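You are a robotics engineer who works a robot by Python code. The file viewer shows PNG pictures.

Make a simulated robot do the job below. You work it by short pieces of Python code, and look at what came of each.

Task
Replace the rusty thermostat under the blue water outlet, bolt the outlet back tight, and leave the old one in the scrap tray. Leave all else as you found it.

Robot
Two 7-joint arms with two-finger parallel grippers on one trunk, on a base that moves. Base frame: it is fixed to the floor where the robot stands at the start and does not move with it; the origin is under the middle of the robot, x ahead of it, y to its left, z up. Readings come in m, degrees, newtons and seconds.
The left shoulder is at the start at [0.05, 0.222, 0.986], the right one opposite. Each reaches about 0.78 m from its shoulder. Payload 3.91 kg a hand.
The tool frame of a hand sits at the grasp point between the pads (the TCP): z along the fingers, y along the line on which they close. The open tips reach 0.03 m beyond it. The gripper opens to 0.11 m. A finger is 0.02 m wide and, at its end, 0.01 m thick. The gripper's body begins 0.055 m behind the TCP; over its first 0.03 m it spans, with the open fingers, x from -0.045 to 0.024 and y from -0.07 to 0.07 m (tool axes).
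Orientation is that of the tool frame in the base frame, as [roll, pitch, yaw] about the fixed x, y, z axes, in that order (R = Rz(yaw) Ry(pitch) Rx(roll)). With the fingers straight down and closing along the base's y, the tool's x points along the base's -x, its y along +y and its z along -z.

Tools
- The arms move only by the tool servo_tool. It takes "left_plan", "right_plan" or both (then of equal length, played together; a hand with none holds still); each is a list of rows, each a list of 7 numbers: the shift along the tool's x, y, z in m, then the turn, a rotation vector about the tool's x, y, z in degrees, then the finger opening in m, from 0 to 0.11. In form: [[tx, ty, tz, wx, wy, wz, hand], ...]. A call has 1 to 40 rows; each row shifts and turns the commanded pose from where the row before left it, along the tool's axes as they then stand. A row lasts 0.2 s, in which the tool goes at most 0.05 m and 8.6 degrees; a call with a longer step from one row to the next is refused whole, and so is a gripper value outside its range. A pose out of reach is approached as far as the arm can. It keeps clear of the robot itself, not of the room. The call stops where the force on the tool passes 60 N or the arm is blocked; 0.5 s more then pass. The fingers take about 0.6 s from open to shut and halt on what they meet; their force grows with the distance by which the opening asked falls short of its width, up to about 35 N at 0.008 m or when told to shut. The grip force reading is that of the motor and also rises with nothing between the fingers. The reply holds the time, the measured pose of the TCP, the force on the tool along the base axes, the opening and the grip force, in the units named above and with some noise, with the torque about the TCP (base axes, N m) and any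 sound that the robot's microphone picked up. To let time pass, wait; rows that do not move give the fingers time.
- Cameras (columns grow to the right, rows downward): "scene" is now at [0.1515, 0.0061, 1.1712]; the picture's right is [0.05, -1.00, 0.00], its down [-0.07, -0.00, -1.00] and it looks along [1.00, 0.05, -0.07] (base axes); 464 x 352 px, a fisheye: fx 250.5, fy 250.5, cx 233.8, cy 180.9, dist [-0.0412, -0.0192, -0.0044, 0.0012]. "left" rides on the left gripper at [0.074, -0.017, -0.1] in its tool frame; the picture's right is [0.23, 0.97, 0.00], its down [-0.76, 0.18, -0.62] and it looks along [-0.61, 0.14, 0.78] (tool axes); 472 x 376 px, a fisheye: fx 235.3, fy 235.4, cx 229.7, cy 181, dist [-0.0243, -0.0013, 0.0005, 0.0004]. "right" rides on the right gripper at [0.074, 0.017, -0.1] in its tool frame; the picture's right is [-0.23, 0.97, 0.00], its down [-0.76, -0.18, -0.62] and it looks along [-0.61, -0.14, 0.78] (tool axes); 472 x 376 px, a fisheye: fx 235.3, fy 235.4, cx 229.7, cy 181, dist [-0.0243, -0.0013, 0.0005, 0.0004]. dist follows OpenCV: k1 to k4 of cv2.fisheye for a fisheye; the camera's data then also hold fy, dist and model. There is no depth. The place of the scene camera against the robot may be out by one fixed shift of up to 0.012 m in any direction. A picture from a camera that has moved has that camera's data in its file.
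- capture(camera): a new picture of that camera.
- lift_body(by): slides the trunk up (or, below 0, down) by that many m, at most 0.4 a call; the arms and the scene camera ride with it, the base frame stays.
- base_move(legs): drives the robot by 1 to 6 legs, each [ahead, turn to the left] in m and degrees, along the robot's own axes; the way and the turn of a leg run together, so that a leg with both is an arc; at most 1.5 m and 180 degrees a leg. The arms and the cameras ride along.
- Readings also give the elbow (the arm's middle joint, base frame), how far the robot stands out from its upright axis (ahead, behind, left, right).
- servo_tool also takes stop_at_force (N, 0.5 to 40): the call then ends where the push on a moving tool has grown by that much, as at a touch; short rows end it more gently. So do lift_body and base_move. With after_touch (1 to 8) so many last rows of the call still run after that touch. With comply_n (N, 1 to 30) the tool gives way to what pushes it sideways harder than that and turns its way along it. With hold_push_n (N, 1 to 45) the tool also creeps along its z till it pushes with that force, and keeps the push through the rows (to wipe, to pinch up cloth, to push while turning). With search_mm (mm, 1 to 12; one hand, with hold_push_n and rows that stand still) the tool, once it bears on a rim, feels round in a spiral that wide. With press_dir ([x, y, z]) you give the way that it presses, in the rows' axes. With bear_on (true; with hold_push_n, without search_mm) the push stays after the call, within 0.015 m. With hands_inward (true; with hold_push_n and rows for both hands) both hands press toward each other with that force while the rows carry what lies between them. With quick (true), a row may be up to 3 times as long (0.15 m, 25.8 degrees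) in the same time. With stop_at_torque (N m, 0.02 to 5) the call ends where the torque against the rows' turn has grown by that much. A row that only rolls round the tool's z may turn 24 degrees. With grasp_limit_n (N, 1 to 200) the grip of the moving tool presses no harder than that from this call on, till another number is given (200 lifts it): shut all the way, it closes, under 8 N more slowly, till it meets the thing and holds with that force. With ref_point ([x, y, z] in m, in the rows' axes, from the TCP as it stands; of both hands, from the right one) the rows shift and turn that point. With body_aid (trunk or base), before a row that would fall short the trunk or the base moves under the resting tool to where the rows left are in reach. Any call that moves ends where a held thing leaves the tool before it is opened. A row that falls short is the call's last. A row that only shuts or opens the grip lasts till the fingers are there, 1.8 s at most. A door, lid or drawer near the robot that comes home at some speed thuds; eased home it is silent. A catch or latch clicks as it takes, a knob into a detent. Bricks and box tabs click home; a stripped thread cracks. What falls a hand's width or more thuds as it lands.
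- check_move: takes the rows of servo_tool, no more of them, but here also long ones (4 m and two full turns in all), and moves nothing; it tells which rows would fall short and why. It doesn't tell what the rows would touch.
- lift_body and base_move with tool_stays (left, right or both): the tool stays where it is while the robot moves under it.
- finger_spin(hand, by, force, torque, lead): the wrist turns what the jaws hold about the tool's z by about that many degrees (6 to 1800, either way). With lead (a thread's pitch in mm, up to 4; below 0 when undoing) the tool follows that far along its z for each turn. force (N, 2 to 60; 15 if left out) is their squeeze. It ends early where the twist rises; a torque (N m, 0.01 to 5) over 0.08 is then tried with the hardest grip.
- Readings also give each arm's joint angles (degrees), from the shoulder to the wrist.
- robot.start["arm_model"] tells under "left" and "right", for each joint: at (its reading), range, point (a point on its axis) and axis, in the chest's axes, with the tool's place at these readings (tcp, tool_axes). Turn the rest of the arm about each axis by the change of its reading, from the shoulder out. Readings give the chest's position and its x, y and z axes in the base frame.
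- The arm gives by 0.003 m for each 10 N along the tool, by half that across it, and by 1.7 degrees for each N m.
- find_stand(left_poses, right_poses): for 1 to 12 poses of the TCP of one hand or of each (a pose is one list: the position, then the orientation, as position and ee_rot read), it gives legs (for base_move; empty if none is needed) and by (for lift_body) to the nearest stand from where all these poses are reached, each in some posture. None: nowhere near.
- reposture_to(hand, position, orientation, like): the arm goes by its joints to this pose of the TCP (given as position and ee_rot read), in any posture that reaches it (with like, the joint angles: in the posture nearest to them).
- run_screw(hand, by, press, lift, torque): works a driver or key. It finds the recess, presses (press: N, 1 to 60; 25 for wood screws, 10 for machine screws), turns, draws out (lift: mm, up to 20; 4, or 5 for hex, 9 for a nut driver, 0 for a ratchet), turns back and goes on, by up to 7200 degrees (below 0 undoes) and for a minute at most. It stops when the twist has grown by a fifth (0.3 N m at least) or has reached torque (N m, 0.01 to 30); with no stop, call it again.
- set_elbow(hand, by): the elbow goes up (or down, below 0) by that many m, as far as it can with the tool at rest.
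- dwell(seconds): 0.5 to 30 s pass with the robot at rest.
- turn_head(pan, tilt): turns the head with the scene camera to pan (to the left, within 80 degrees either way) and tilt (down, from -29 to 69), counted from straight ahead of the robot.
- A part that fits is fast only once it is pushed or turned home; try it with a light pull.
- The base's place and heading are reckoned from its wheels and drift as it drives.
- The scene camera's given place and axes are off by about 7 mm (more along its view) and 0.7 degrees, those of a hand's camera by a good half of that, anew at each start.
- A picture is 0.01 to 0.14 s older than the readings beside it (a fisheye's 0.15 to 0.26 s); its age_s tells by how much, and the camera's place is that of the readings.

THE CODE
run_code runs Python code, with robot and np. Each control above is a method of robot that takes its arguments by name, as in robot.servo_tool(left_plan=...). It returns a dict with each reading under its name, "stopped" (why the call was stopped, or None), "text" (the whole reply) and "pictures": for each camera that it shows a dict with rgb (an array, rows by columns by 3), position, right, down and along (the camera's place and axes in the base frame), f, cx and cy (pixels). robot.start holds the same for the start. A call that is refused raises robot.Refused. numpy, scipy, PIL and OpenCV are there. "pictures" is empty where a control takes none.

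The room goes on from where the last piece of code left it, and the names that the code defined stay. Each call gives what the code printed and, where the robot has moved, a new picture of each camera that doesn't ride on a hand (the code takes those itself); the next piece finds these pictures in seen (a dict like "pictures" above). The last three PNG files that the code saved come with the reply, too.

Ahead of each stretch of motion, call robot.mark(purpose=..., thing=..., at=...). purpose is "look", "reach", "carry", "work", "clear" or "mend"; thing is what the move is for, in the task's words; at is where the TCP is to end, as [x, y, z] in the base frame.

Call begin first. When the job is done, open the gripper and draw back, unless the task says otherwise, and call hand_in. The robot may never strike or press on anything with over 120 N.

Request:
begin()

```text
The code runs in /workdir/runs/start0.
clock: 0.0
left_position: [0.477, 0.1319, 1.1304]
left_ee_rot: [180.0, 0.1, 179.9]
left_contact_force: [-0.1, -0.2, 0.4]
left_wrist_torque: [0.0, 0.05, 0.01]
left_opening: 0.1101
left_gripper_force: 0.0
left_joint angles: [134.3, 13.7, -105.2, 48.9, -54.2, 115.2, -142.5]
left_elbow: [0.264, 0.2759, 1.1894]
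right_position: [0.3877, -0.3004, 1.0941]
right_ee_rot: [-180.0, 0.0, 180.0]
right_contact_force: [0.6, 0.4, 0.6]
right_wrist_torque: [0.0, -0.01, -0.02]
right_opening: 0.11
right_gripper_force: 0.1
right_joint angles: [-17.4, 138.6, 40.0, 85.3, -44.1, 103.5, -153.9]
right_elbow: [0.1353, -0.4086, 1.2043]
trunk travel left (down, up): [-0.228, 0.255]
robot x, y, heading: [0.0008, 0.001, 0.1]
stands out: [0.524, 0.293, 0.344, 0.483]
chest position: [0.0011, 0.0006, 0.9858]
chest axes: [[1.0, 0.0, 0.0], [0.0, 1.0, 0.0], [0.0, 0.0, 1.0]]
head pan, tilt: [3.1, 4.2]
at 0 s; pictures: scene
```

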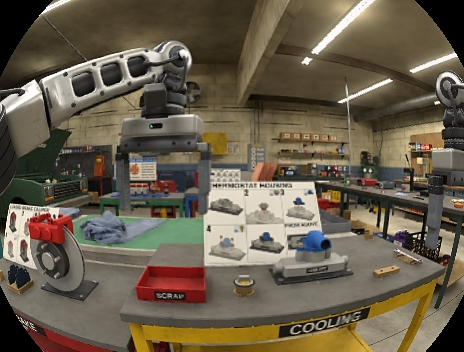

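```python
from PIL import Image
import cv2, json
def save(p,name,scale=3,crop=None):
    im=p['rgb']
    if crop: im=im[crop[1]:crop[3],crop[0]:crop[2]]
    Image.fromarray(np.ascontiguousarray(im)).resize((im.shape[1]*scale,im.shape[0]*scale),Image.LANCZOS).save(name)
print(robot.start.keys())
print(robot.start['arm_model'])
for c in ['scene','left','right']:
    r=robot.capture(camera=c)
    p=r['pictures'][c]
    print({k:v for k,v in p.items() if k!='rgb'})
    save(p,c+'.png')
```

```text
dict_keys(['stopped', 'text', 'clock', 'left_position', 'left_ee_rot', 'left_contact_force', 'left_wrist_torque', 'left_opening', 'left_gripper_force', 'left_joint angles', 'left_elbow', 'right_position', 'right_ee_rot', 'right_contact_force', 'right_wrist_torque', 'right_opening', 'right_gripper_force', 'right_joint angles', 'right_elbow', 'trunk travel left (down, up)', 'robot x, y, heading', 'stands out', 'chest position', 'chest axes', 'head pan, tilt', 'pictures', 'arm_model'])
{'left': {'at': [134.35, 13.73, -105.19, 48.88, -54.24, 115.16, -142.54], 'range': [[-66.0, 170.0], [-23.0, 147.0], [-147.0, 147.0], [2.0, 144.0], [-164.0, 164.0], [-115.0, 115.0], [-172.0, 172.0]], 'point': [[0.05, 0.1578, 0.0], [0.05, 0.2222, 0.0], [0.112, 0.2434, 0.0606], [0.2637, 0.2741, 0.2015], [0.3358, 0.2393, 0.2514], [0.4764, 0.1315, 0.3348], [0.4765, 0.1316, 0.2798]], 'axis': [[0.0, -1.0, 0.0], [-0.699, 0.0, 0.7151], [-0.6947, -0.2373, -0.679], [0.6301, 0.2545, -0.7336], [-0.7182, 0.5502, -0.426], [0.6078, 0.7941, 0.001], [-0.0013, -0.0002, 1.0]], 'slides': [False, False, False, False, False, False, False], 'tcp': [0.4767, 0.1316, 0.1448], 'tool_axes': [[-1.0, -0.0005, -0.0013], [-0.0005, 1.0, 0.0002], [0.0013, 0.0002, -1.0]]}, 'right': {'at': [-17.42, 138.59, 40.01, 85.31, -44.07, 103.54, -153.95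], 'range': [[-66.0, 170.0], [-23.0, 147.0], [-147.0, 147.0], [2.0, 144.0], [-164.0, 164.0], [-115.0, 115.0], [-172.0, 172.0]], 'point': [[0.05, -0.1578, 0.0], [0.05, -0.2222, 0.0], [0.07, -0.2813, 0.0639], [0.134, -0.4094, 0.2165], [0.2176, -0.3841, 0.2521], [0.3887, -0.3006, 0.298], [0.3887, -0.3006, 0.243]], 'axis': [[0.0, -1.0, 0.0], [-0.9541, 0.0, 0.2994], [0.2246, -0.6614, 0.7156], [-0.4617, 0.5745, 0.6758], [0.8736, 0.4265, 0.2343], [-0.4386, 0.8987, -0.0005], [0.0004, -0.0004, -1.0]], 'slides': [False, False, False, False, False, False, False], 'tcp': [0.3887, -0.3006, 0.108], 'tool_axes': [[-1.0, 0.0007, -0.0004], [0.0007, 1.0, -0.0004], [0.0004, -0.0004, -1.0]]}}
{'position': array([0.1515, 0.0061, 1.1712]), 'right': array([ 0.0545, -0.9985,  0.    ]), 'down': array([-0.0728, -0.004 , -0.9973]), 'along': array([ 0.9959,  0.0543, -0.073 ]), 'f': 250.5, 'cx': 233.8, 'cy': 180.9, 'fy': 250.5, 'dist': array([-0.0412, -0.0192, -0.0044,  0.0012]), 'model': 'fisheye', 'age_s': 0.233}
{'position': array([0.4027, 0.1147, 1.2308]), 'right': array([-0.2273,  0.9738, -0.0021]), 'down': array([0.7605, 0.1788, 0.6242]), 'along': array([ 0.6083,  0.1403, -0.7812]), 'f': 235.3, 'cx': 229.7, 'cy': 181.0, 'fy': 235.4, 'dist': array([-0.0243, -0.0013,  0.0005,  0.0004]), 'model': 'fisheye', 'age_s': 0.187}
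{'position': array([ 0.3136, -0.283 ,  1.194 ]), 'right': array([ 2.282e-01,  9.736e-01, -7.000e-04]), 'down': array([ 0.761 , -0.178 ,  0.6239]), 'along': array([ 0.6074, -0.1428, -0.7815]), 'f': 235.3, 'cx': 229.7, 'cy': 181.0, 'fy': 235.4, 'dist': array([-0.0243, -0.0013,  0.0005,  0.0004]), 'model': 'fisheye', 'age_s': 0.237}
at 0 s; pictures: scene.png, left.png, right.png
```

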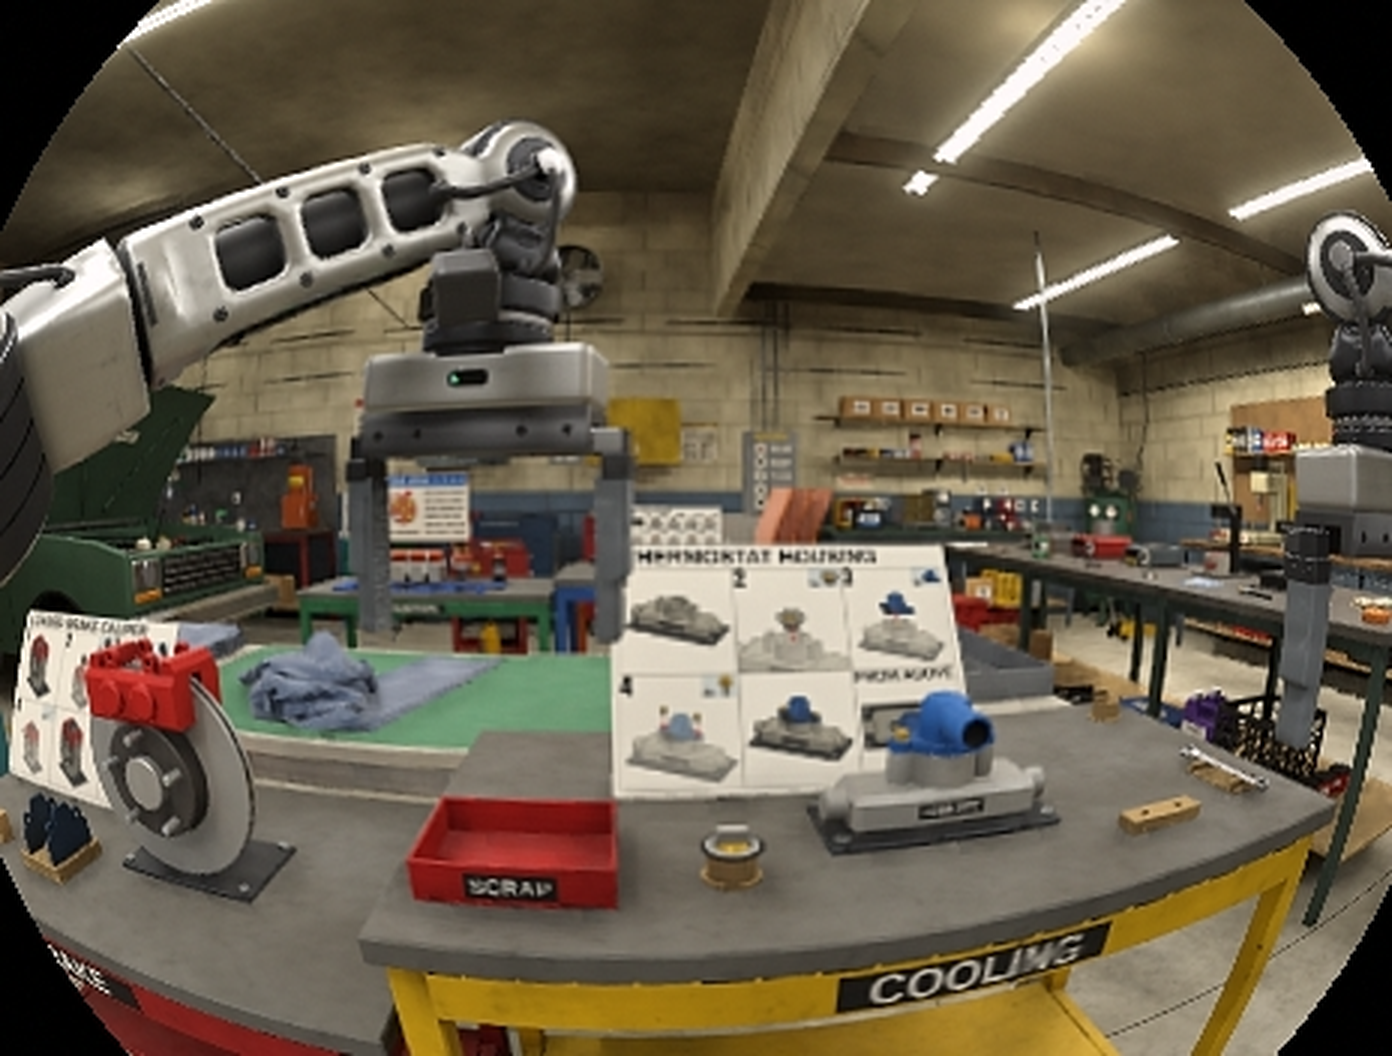

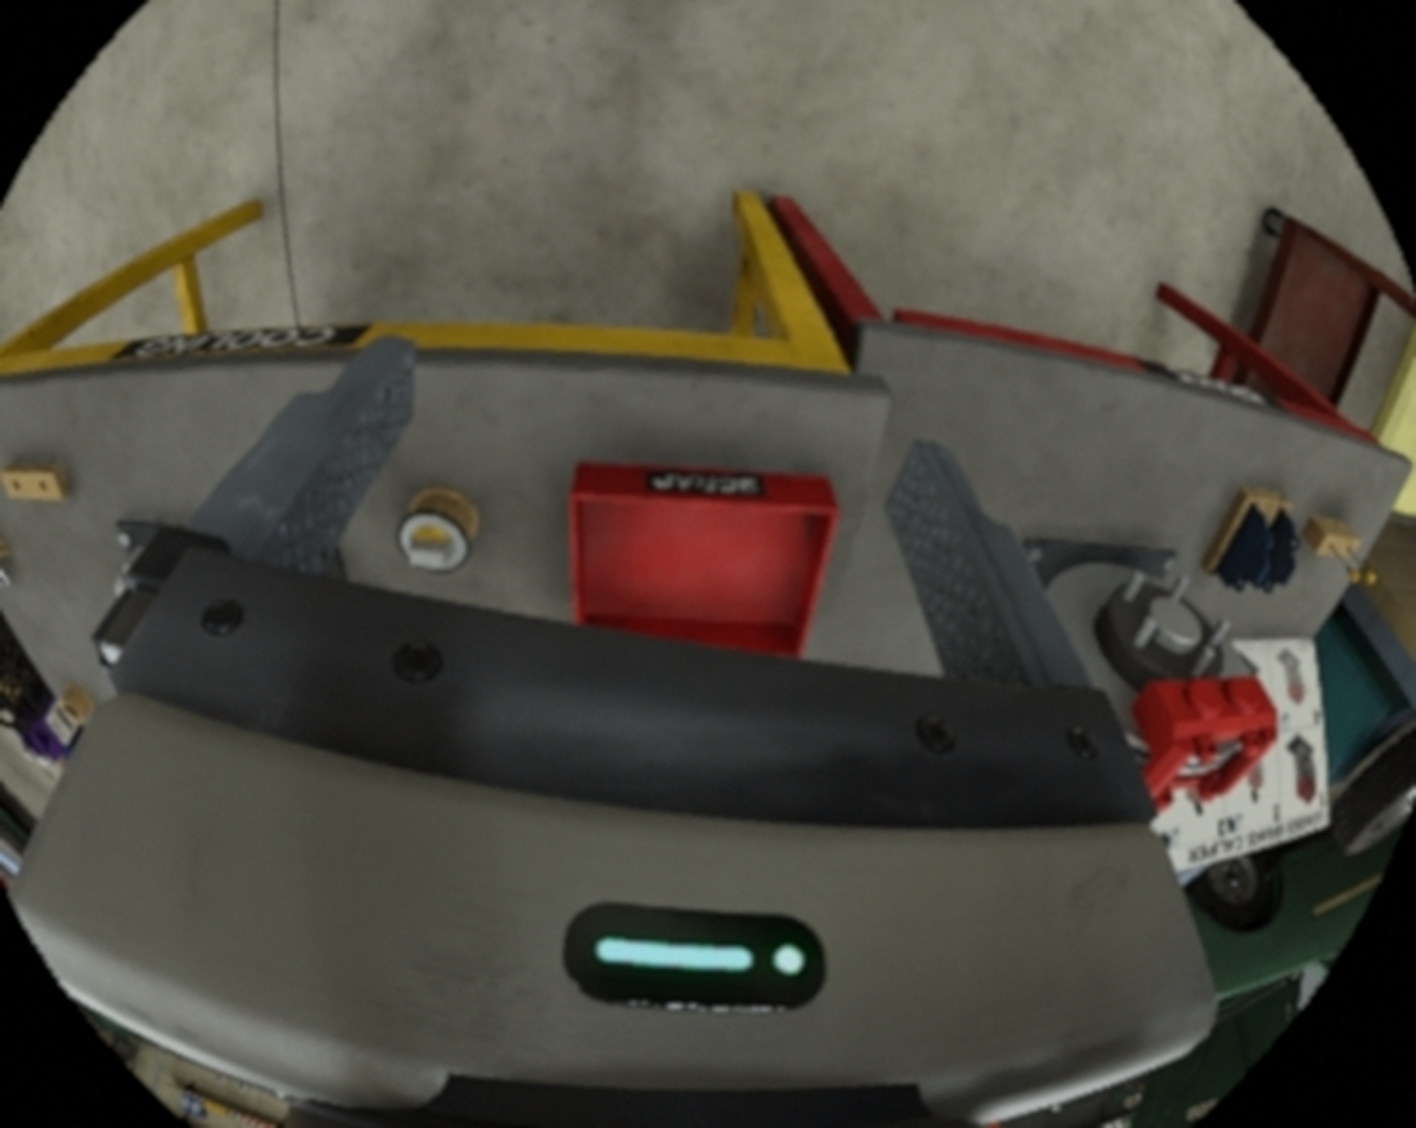

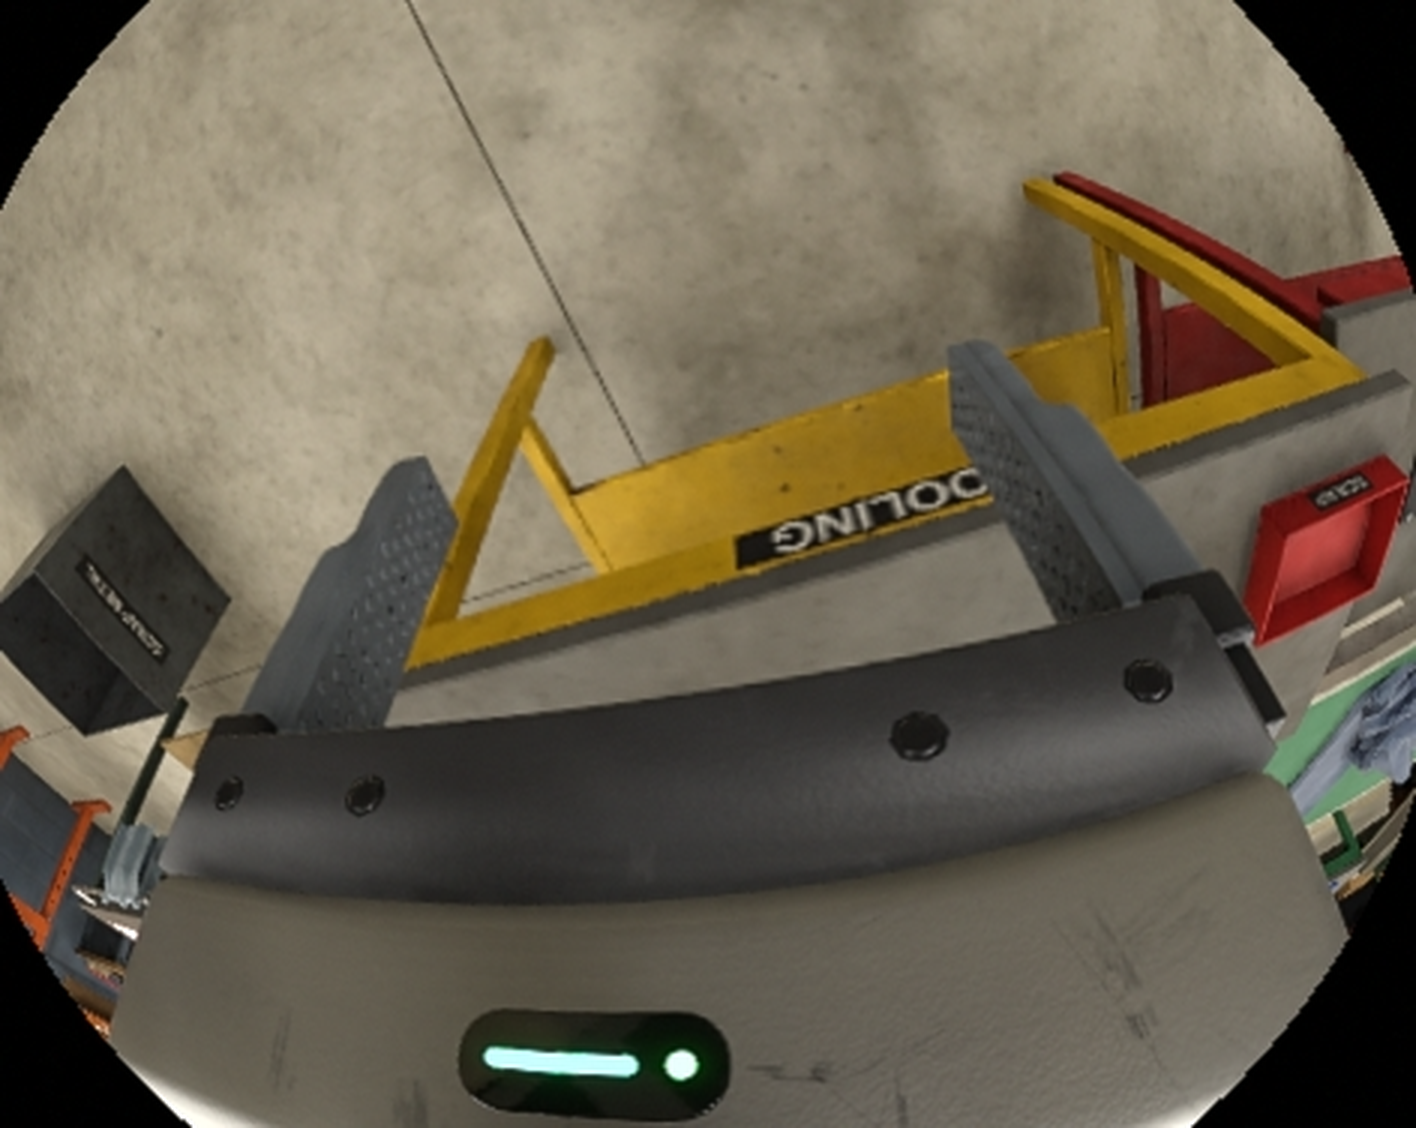

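```python
def cap(c,n=6):
    ps=[robot.capture(camera=c)['pictures'][c] for i in range(n)]
    p=dict(ps[-1]); p['rgb']=np.clip(np.mean([q['rgb'].astype(float) for q in ps],0)+.5,0,255).astype(np.uint8)
    for k in ['position','right','down','along']: p[k]=np.mean([q[k] for q in ps],0)
    return p
def ray(p,u,v):
    K=np.array([[p['f'],0,p['cx']],[0,p['fy'],p['cy']],[0,0,1]])
    x=(u-p['cx'])/p['f']; y=(v-p['cy'])/p['fy']; td=np.hypot(x,y); k=p['dist']
    t=td
    for i in range(20):
        t=t-(t*(1+k[0]*t**2+k[1]*t**4+k[2]*t**6+k[3]*t**8)-td)/(1+3*k[0]*t**2+5*k[1]*t**4+7*k[2]*t**6+9*k[3]*t**8)
    s=np.sin(t)/max(td,1e-9)
    d=x*s*p['right']+y*s*p['down']+np.cos(t)*p['along']
    return d/np.linalg.norm(d)
def proj(p,P):
    P=np.asarray(P,float)-p['position']
    x=P@p['right'];y=P@p['down'];z=P@p['along']
    r=np.hypot(x,y);t=np.arctan2(r,z);k=p['dist']
    td=t*(1+k[0]*t**2+k[1]*t**4+k[2]*t**6+k[3]*t**8)
    s=td/np.maximum(r,1e-12)
    return np.stack([p['cx']+p['f']*x*s,p['cy']+p['fy']*y*s],-1)
def onz(p,u,v,z):
    d=ray(p,u,v); return p['position']+d*(z-p['position'][2])/d[2]
def tri(obs):
    A=np.zeros((3,3));b=np.zeros(3)
    for p,u,v in obs:
        d=ray(p,u,v);M=np.eye(3)-np.outer(d,d);A+=M;b+=M@p['position']
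    X=np.linalg.solve(A,b)
    return X,[np.round(proj(p,X)-[u,v],1) for p,u,v in obs]
S0=cap('scene',10); L0=cap('left'); R0=cap('right')
save(S0,'a.png',9,(195,175,335,275))
save(S0,'b.png',8,(260,215,440,305))
save(S0,'c.png',8,(120,250,280,330))
```

```text
at 0 s; pictures: a.png, b.png, c.png
```

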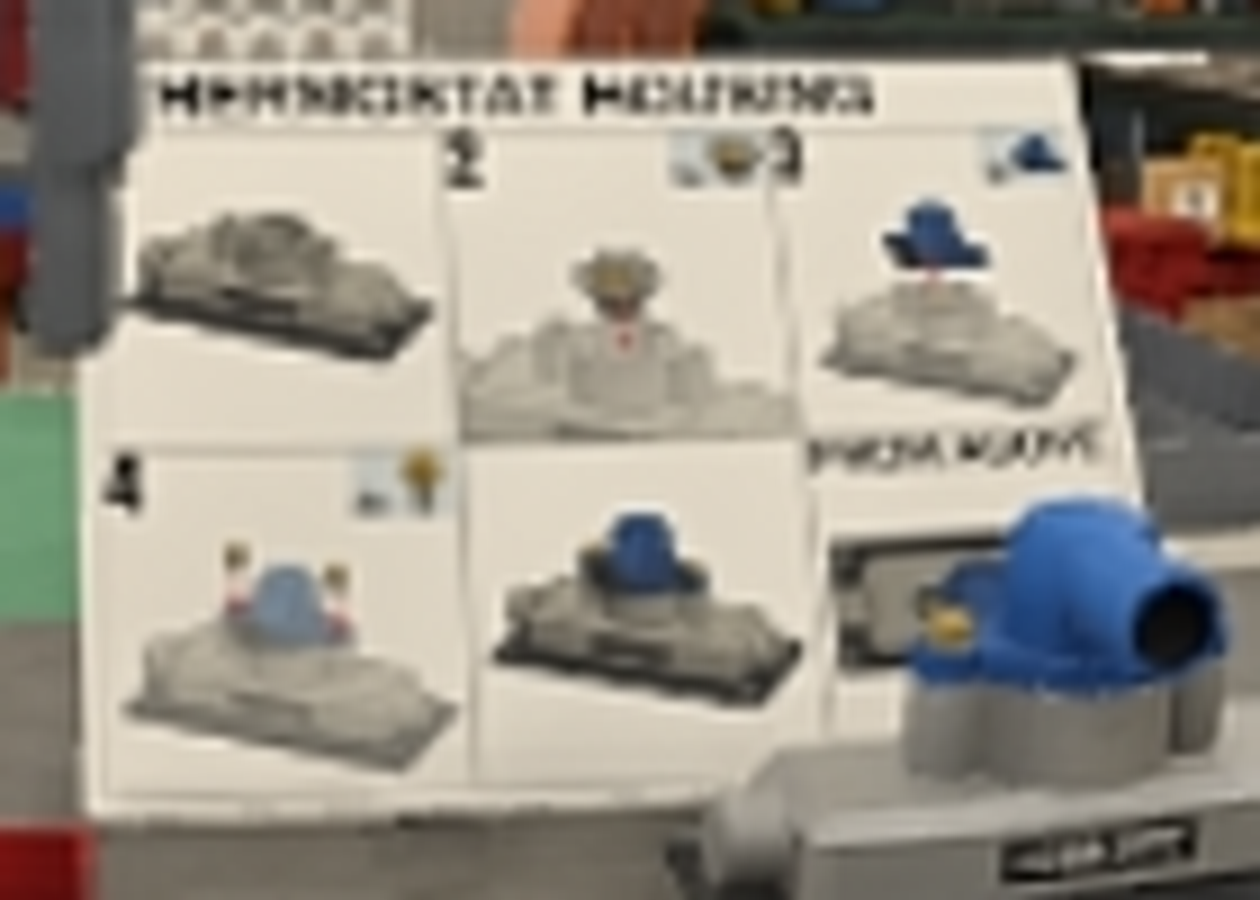

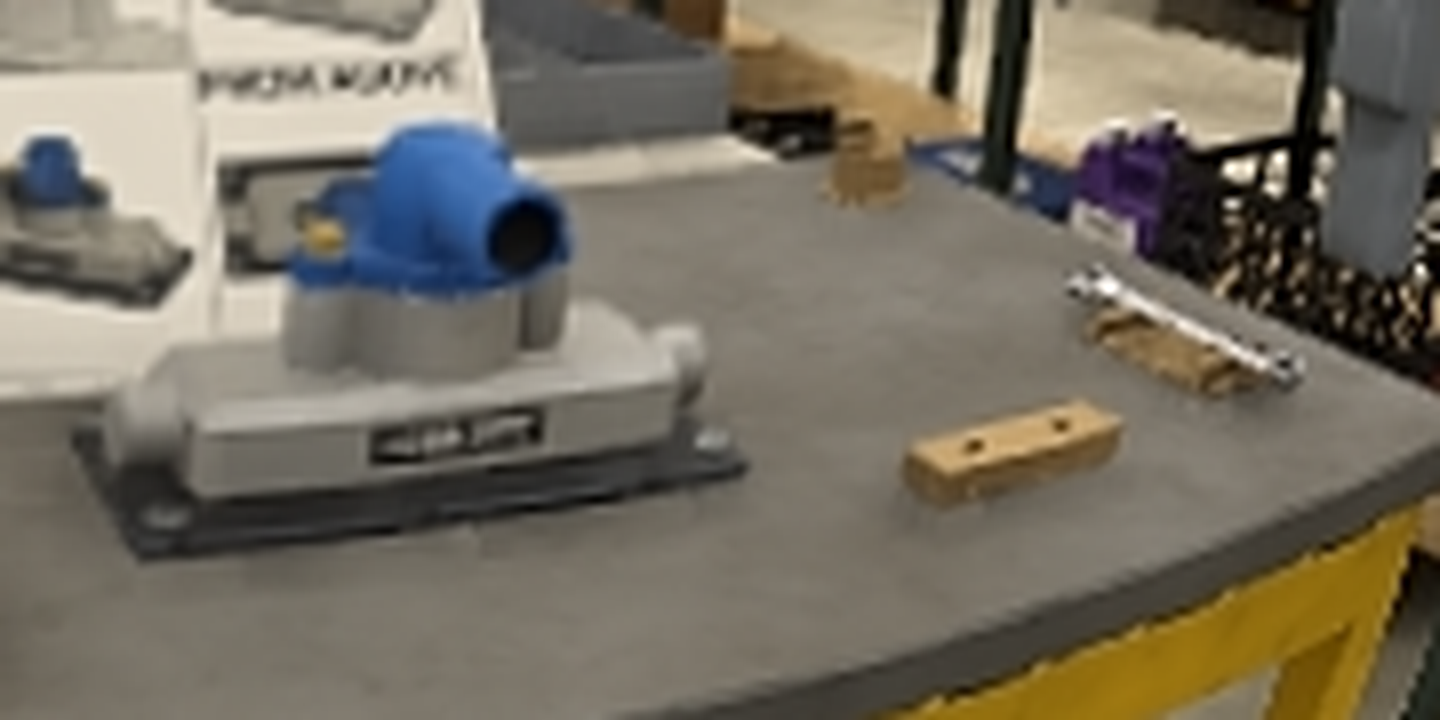

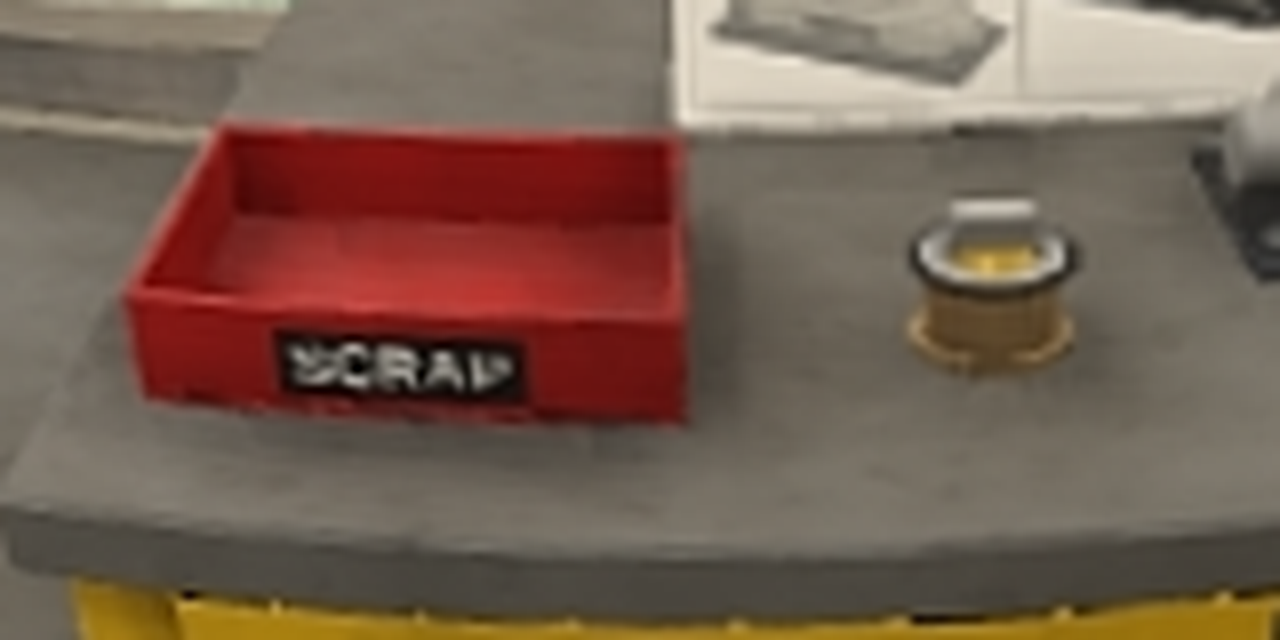

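```python
def P(p,u,v,s=3,o=(0,0)): return (p,o[0]+u/s-.5,o[1]+v/s-.5)
o=(120,250)
print(tri([P(S0,128,297,8,o),P(L0,836,508),P(R0,1408,482)]))
print(tri([P(S0,688,320,8,o),P(L0,571,497)]))
print(tri([P(S0,145,398,8,o),P(L0,830,479),P(R0,1384,457)]))
print(tri([P(S0,688,422,8,o),P(L0,577,464),P(R0,1264,506)]))
print('corner',tri([P(S0,0,505,8,o),P(L0,888,392),P(R0,1408,385)]))
print('therm',tri([P(S0,993,208,8,o),P(L0,431,553)]))
o=(260,215)
print('holes',tri([P(S0,975,444,8,o),P(L0,43,486)]),tri([P(S0,1061,425,8,o),P(L0,17,485)]))
```

```text
(array([0.61792675, 0.25508779, 0.89337573]), [array([0.8, 0.1]), array([ 1., -0.]), array([ 0., -0.])])
(array([0.65134248, 0.09803582, 0.88739418]), [array([-0.2,  0.1]), array([-0.3,  0.1])])
(array([0.61996019, 0.25782591, 0.85603095]), [array([0.4, 0.1]), array([ 0.7, -0.6]), array([-0. ,  0.5])])
(array([0.64471368, 0.09803448, 0.85547221]), [array([0. , 0.1]), array([ 0.6, -1.4]), array([-0. ,  1.3])])
corner (array([0.55326179, 0.27522933, 0.85106578]), [array([1.1, 0.8]), array([ 1.3, -0.4]), array([0.3, 0.8])])
therm (array([0.7047344 , 0.01359148, 0.90117765]), [array([-0.4,  0.3]), array([-0.6,  0.2])])
holes (array([ 0.75380985, -0.40113157,  0.86514001]), [array([ 0.4, -0.6]), array([ 0.6, -0.3])]) (array([ 0.76229765, -0.45034475,  0.86301726]), [array([ 0.5, -0.8]), array([ 0.7, -0.4])])
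at 0 s; pictures: none, as the robot has not moved
```

```python
def topview(p,z,xr,yr,res,name,grid=0.05,marks=()):
    xs=np.arange(xr[1],xr[0],-res); ys=np.arange(yr[1],yr[0],-res)
    X,Y=np.meshgrid(xs,ys,indexing='ij')
    uv=proj(p,np.stack([X,Y,np.full_like(X,z)],-1)).astype(np.float32)
    im=cv2.remap(p['rgb'],uv[...,0],uv[...,1],cv2.INTER_CUBIC)
    ov=im.copy()
    if grid:
        for x in np.arange(np.ceil(xr[0]/grid)*grid,xr[1],grid):
            r=int(round((xr[1]-x)/res)); cv2.line(ov,(0,r),(im.shape[1],r),(0,255,255),1)
        for y in np.arange(np.ceil(yr[0]/grid)*grid,yr[1],grid):
            c=int(round((yr[1]-y)/res)); cv2.line(ov,(c,0),(c,im.shape[0]),(0,255,255),1)
        im=cv2.addWeighted(im,.75,ov,.25,0)
        for x in np.arange(np.ceil(xr[0]/grid)*grid,xr[1],grid):
            r=int(round((xr[1]-x)/res)); cv2.putText(im,'%.3f'%x,(2,r-2),0,.4,(0,255,255),1)
        for y in np.arange(np.ceil(yr[0]/grid)*grid,yr[1],grid):
            c=int(round((yr[1]-y)/res)); cv2.putText(im,'%.3f'%y,(c+2,12),0,.4,(0,255,255),1)
    for m in marks:
        cv2.drawMarker(im,(int(round((yr[1]-m[1])/res)),int(round((xr[1]-m[0])/res))),(255,0,255),0,10,1)
    if name: Image.fromarray(im).save(name)
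    return im
topview(S0,0.85,(0.5,1.3),(-0.85,0.35),0.001,'a.png',0.1)
o=(260,215)
for n,u,v,z in [('plateFL',140,562,.85),('plateFR',748,472,.85),('plateBL',70,440,.85),('bolt',322,232,.94),('wr1',1085,283,.875),('wr2',1288,368,.875),('blk',868,200,.85),('corner',445*8-260*8,271*8-215*8,.85)]:
    print(n,onz(*P(S0,u,v,8,o),z))
```

```text
plateFL [ 0.75103664 -0.07661015  0.85      ]
plateFR [ 0.78523927 -0.31443452  0.85      ]
plateBL [ 0.85425209 -0.06049415  0.85      ]
bolt [ 0.83508926 -0.1479991   0.94      ]
wr1 [ 0.87267326 -0.52841307  0.875     ]
wr2 [ 0.74031745 -0.56020427  0.875     ]
blk [ 1.09732648 -0.5237824   0.85      ]
corner [ 0.66428308 -0.63840891  0.85      ]
at 0 s; pictures: a.png
```

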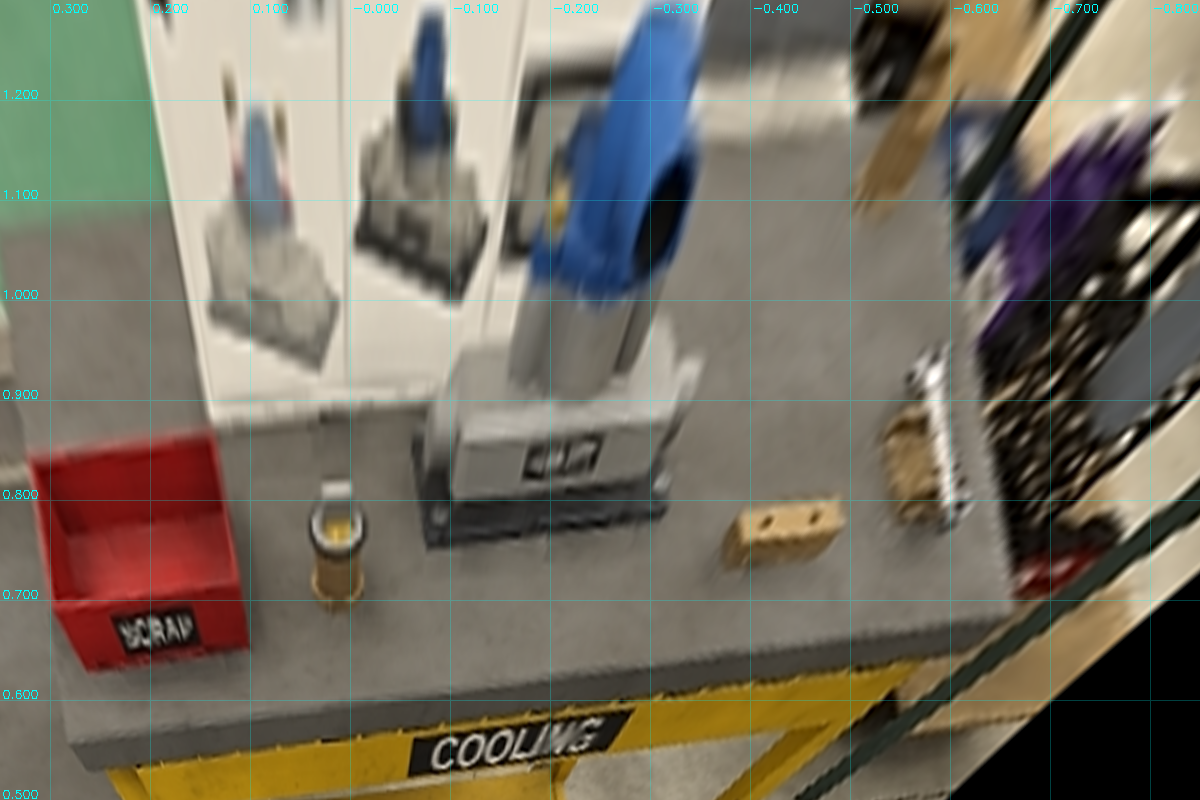

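```python
topview(R0,0.0,(-0.3,1.3),(-1.2,0.7),0.002,'a.png',0.1)
print(tri([P(R0,1030,185),P(L0,742,195)]))
print(tri([P(R0,1100,243),P(L0,748,262)]))
for z in (0.15,0.2,0.25): print(onz(*P(R0,578,490),z),onz(*P(R0,1108,328),z),onz(*P(R0,528,420),z))
print(onz(*P(R0,543,340),0))
print(robot.find_stand(left_poses=[[0.825,-0.187,0.95,180,0,180],[0.70,0.014,0.9,180,0,180],[0.69,0.18,0.92,180,0,180]],right_poses=[[0.825,-0.187,0.97,180,0,90],[0.80,-0.545,0.89,180,0,0],[0.83,-0.06,0.95,180,0,-90]]))
```

```text
(array([0.58012035, 0.24266126, 0.05572557]), [array([-0. ,  1.3]), array([ 0.6, -1.2])])
(array([0.62874755, 0.25086519, 0.28324405]), [array([-0.1,  2.9]), array([ 1.3, -2.9])])
[ 0.95652126 -0.64267454  0.15      ] [0.81900286 0.3493331  0.15      ] [ 0.79762402 -0.68170852  0.15      ]
[ 0.92573001 -0.62544875  0.2       ] [0.79479774 0.31904894 0.2       ] [ 0.7744428  -0.66261328  0.2       ]
[ 0.89493876 -0.60822296  0.25      ] [0.77059263 0.28876479 0.25      ] [ 0.75126157 -0.64351805  0.25      ]
[ 0.71498614 -0.6546814   0.        ]
{'stopped': None, 'text': 'legs: [[0.0, -18.4], [0.4743, 0.0], [0.0, 18.4]]\nby: 0.0', 'legs': [[0.0, -18.4], [0.4743, 0.0], [0.0, 18.4]], 'by': 0.0, 'pictures': {}}
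at 0 s; pictures: scene, a.png
```

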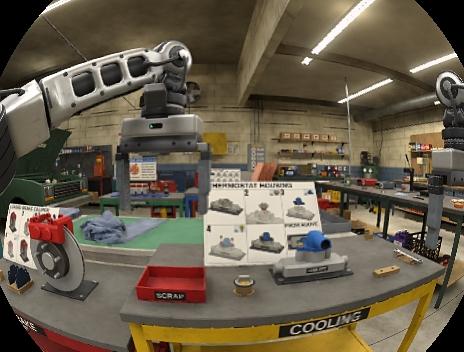

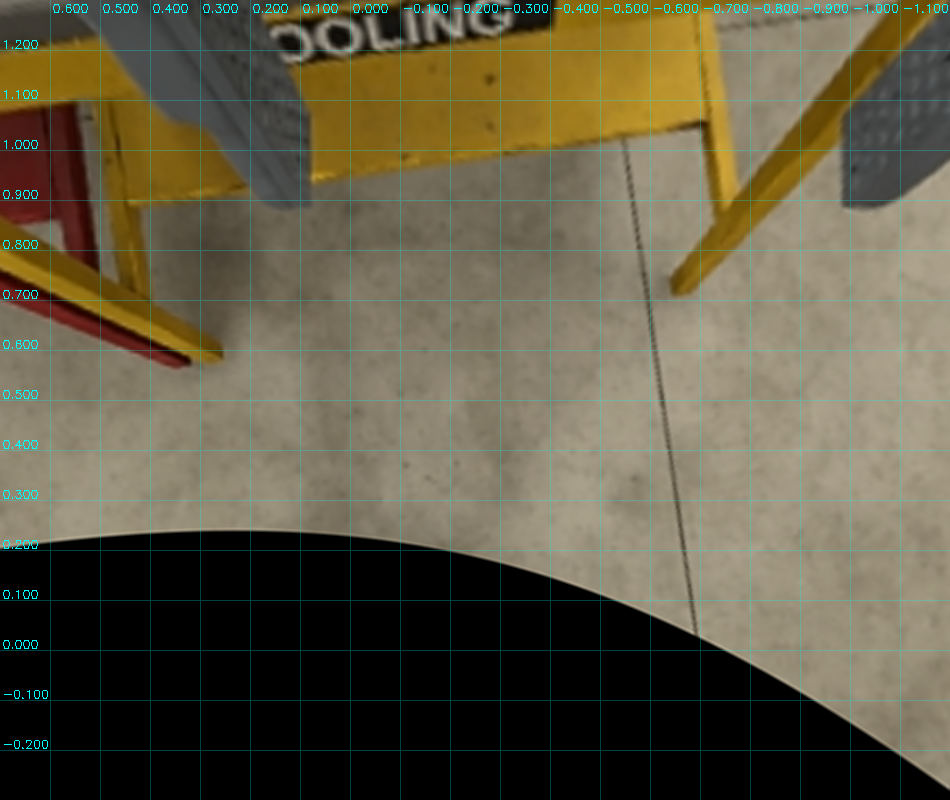

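```python
robot.mark(purpose='reach',thing='the bench with the blue water outlet',at=[0.777,-0.446,1.24])
r=robot.lift_body(by=0.15)
r=robot.base_move(legs=[[0,-29.6],[0.405,0],[0,37.3]])
print(r['text'])
robot.mark(purpose='look',thing='the blue water outlet',at=list(r['right_position']))
r=robot.turn_head(pan=-15,tilt=45)
S1=cap('scene',8);L1=cap('left');R1=cap('right')
save(S1,'a.png');save(L1,'b.png');save(R1,'c.png')
```

```text
clock: 8.5
left_position: [0.8046, -0.0063, 1.2818]
left_ee_rot: [180.0, 0.0, -172.6]
left_contact_force: [-0.5, -0.1, 0.4]
left_wrist_torque: [-0.01, -0.02, -0.01]
left_opening: 0.1101
left_gripper_force: 0.0
left_joint angles: [134.3, 13.7, -105.1, 48.8, -54.3, 115.2, -142.5]
left_elbow: [0.5757, 0.1082, 1.3376]
right_position: [0.7736, -0.446, 1.2442]
right_ee_rot: [-179.9, -0.1, -172.5]
right_contact_force: [0.6, 0.2, -0.1]
right_wrist_torque: [-0.01, 0.0, -0.03]
right_opening: 0.11
right_gripper_force: 0.1
right_joint angles: [-17.5, 138.5, 40.2, 85.3, -44.2, 103.6, -153.9]
right_elbow: [0.5341, -0.5885, 1.3531]
trunk travel left (down, up): [-0.378, 0.105]
robot x, y, heading: [0.3491, -0.1969, 7.5]
stands out: [0.525, 0.293, 0.344, 0.483]
chest position: [0.3499, -0.1982, 1.1359]
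chest axes: [[0.9914, 0.1307, 0.0], [-0.1307, 0.9914, -0.0001], [0.0, 0.0001, 1.0]]
head pan, tilt: [3.1, 4.2]
at 10 s; pictures: scene, a.png, b.png, c.png
```

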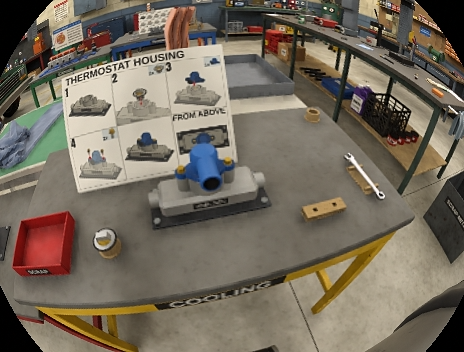

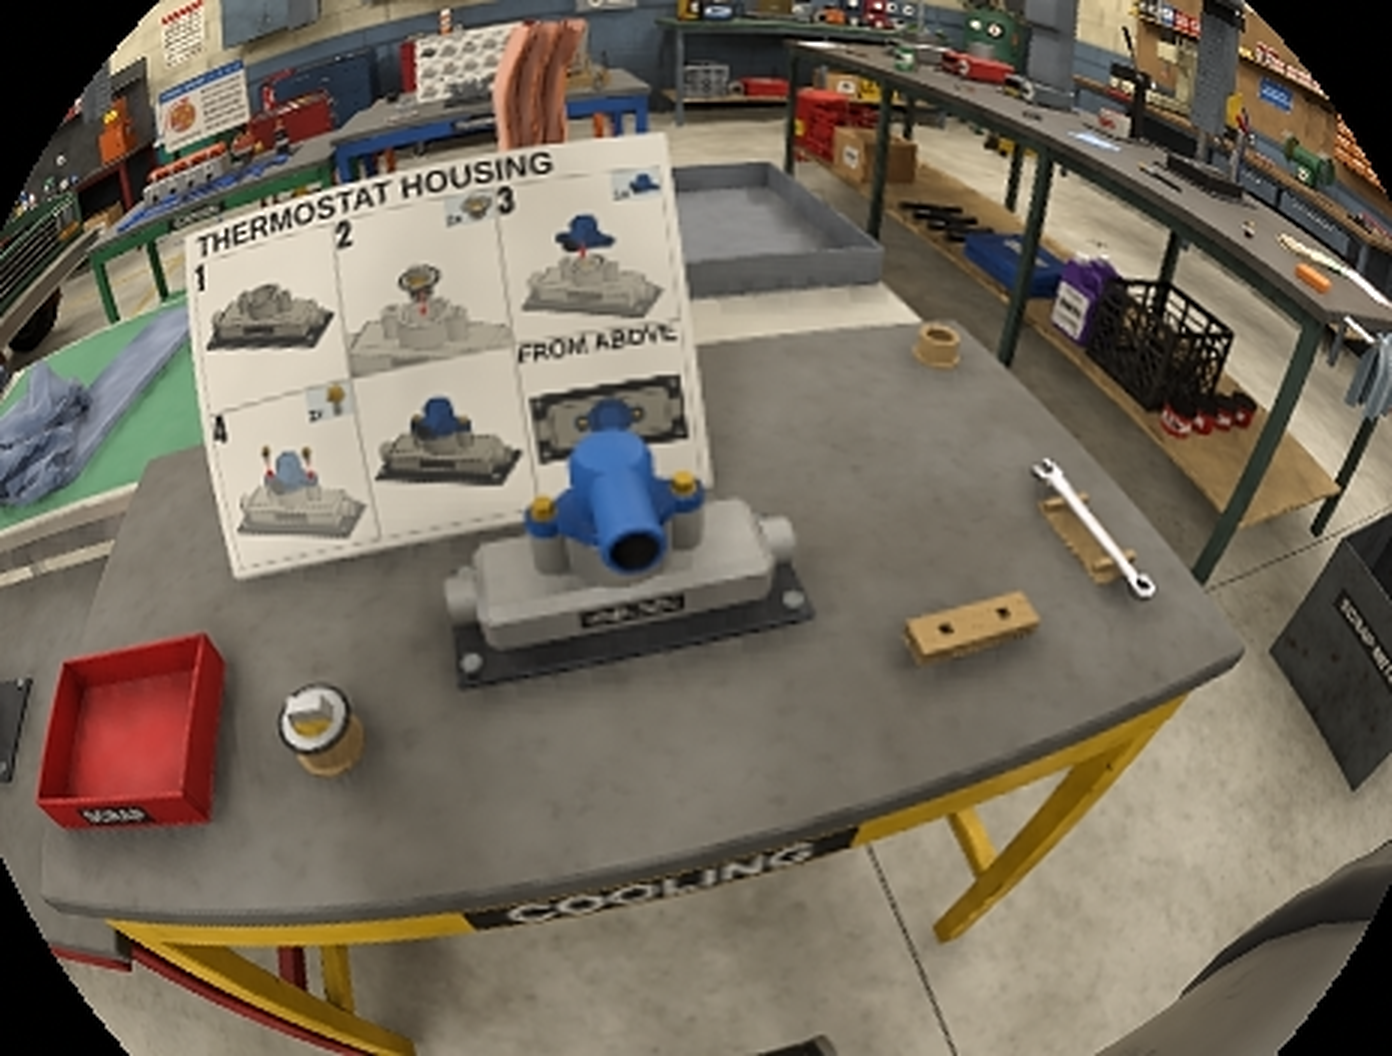

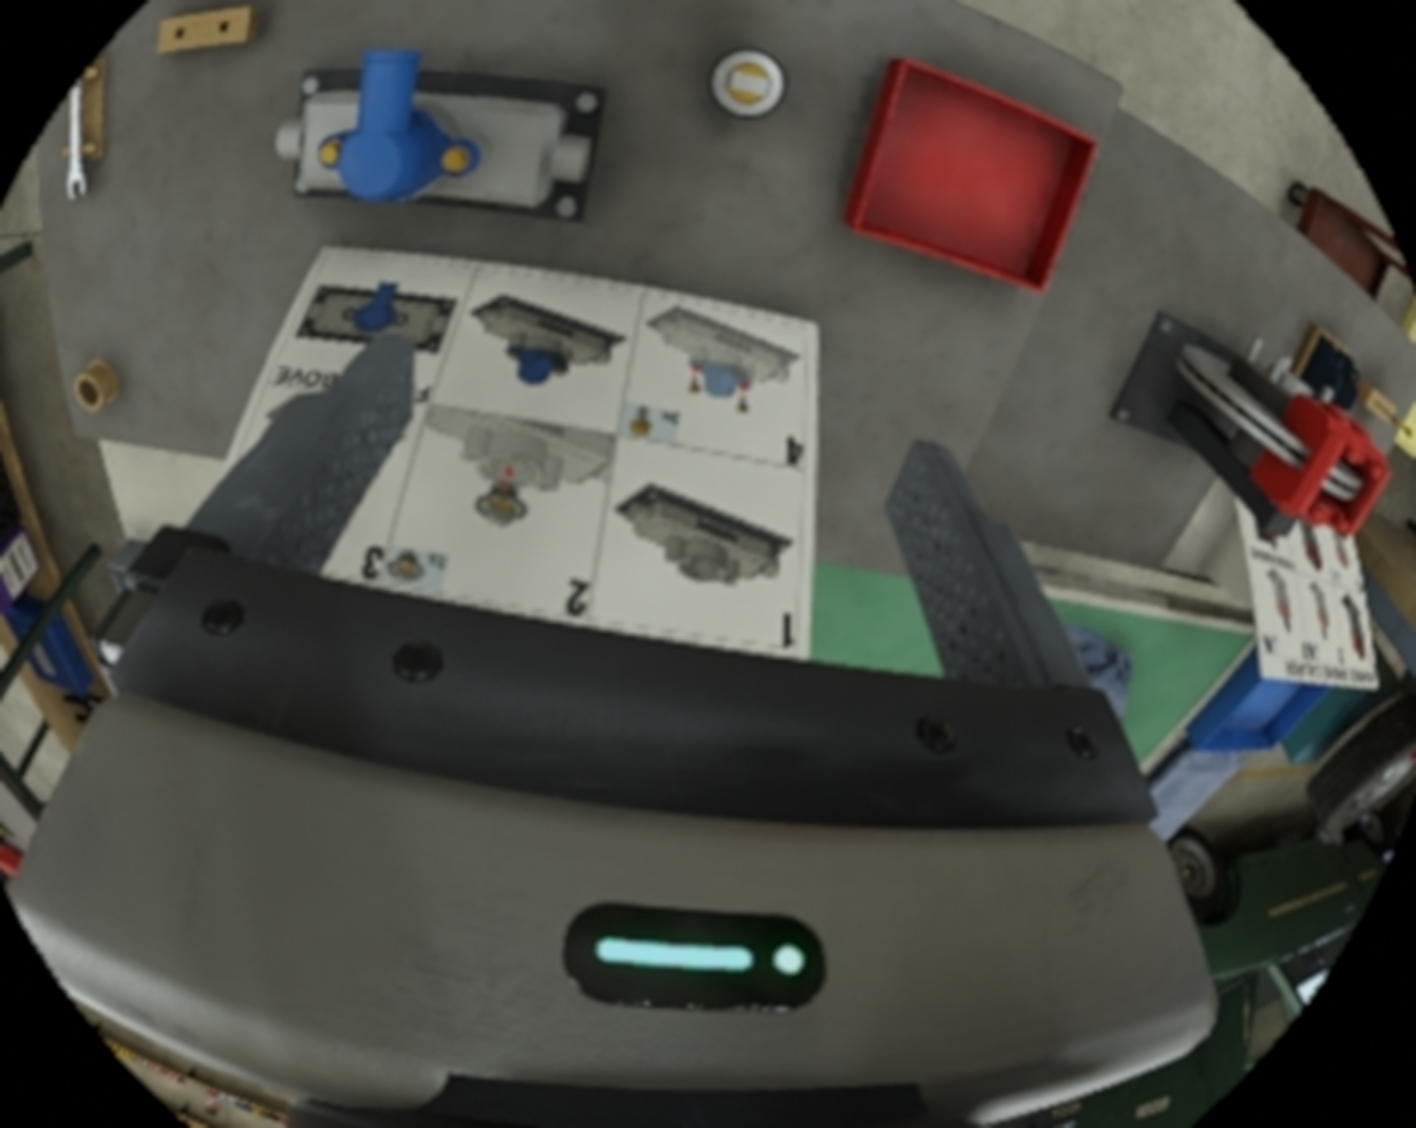

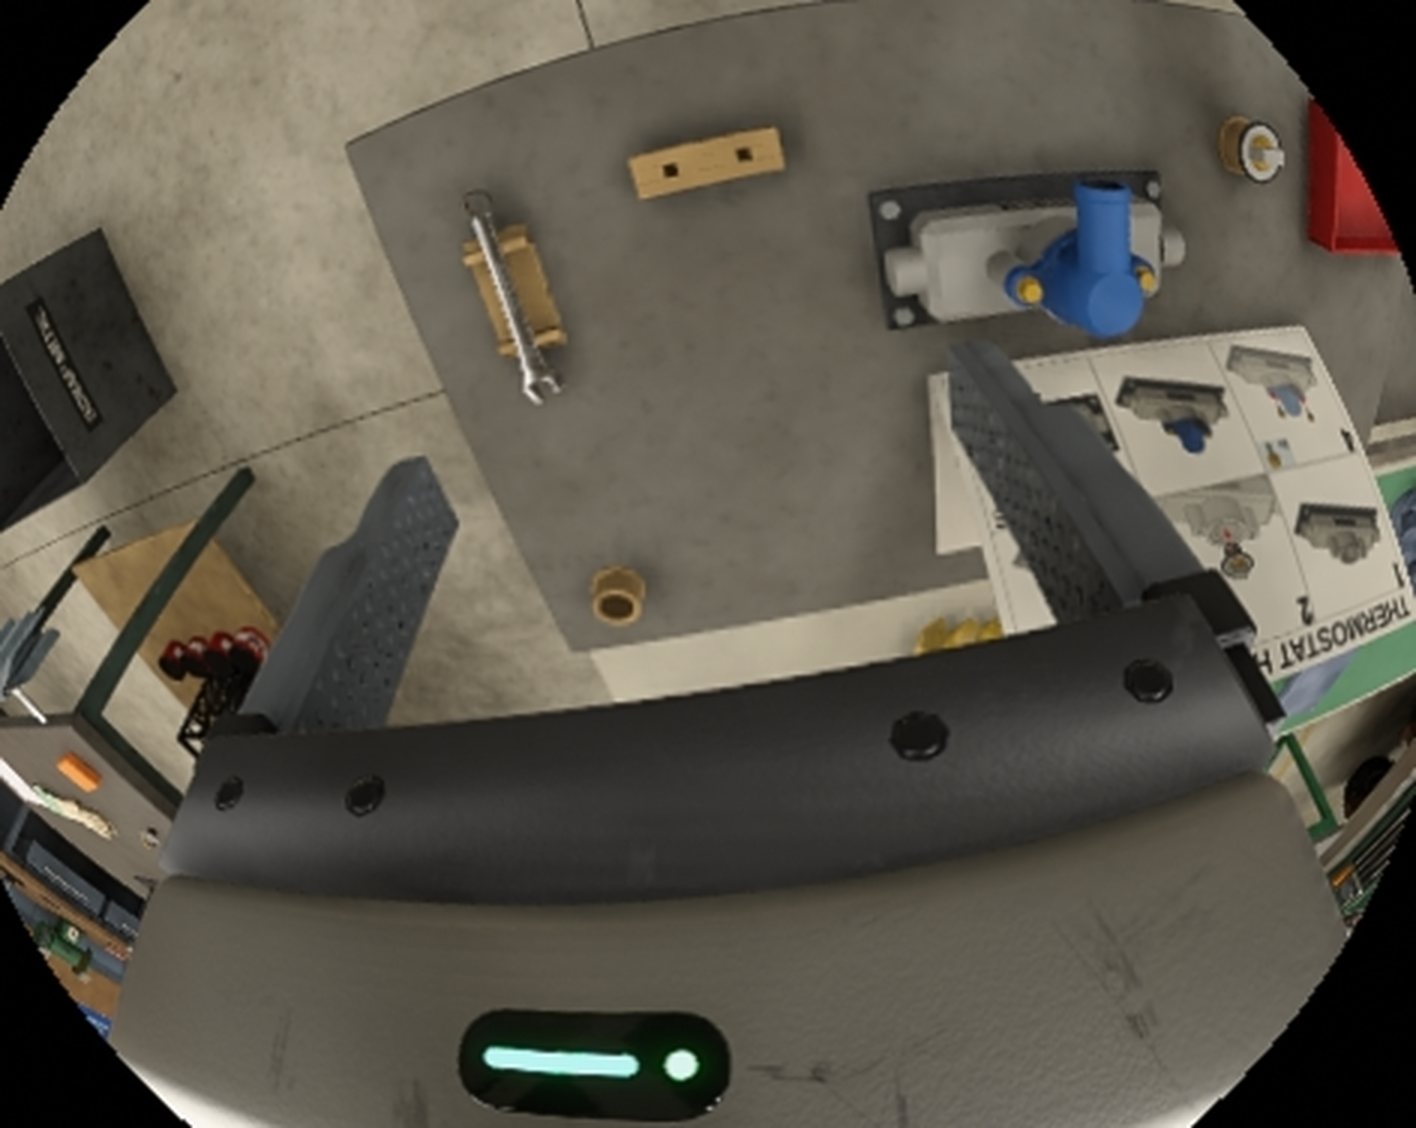

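```python
save(S1,'a.png',10,(140,130,280,240))
save(R1,'b.png',10,(280,35,440,125))
save(L1,'c.png',10,(85,5,215,85))
```

```text
at 10 s; pictures: a.png, b.png, c.png
```

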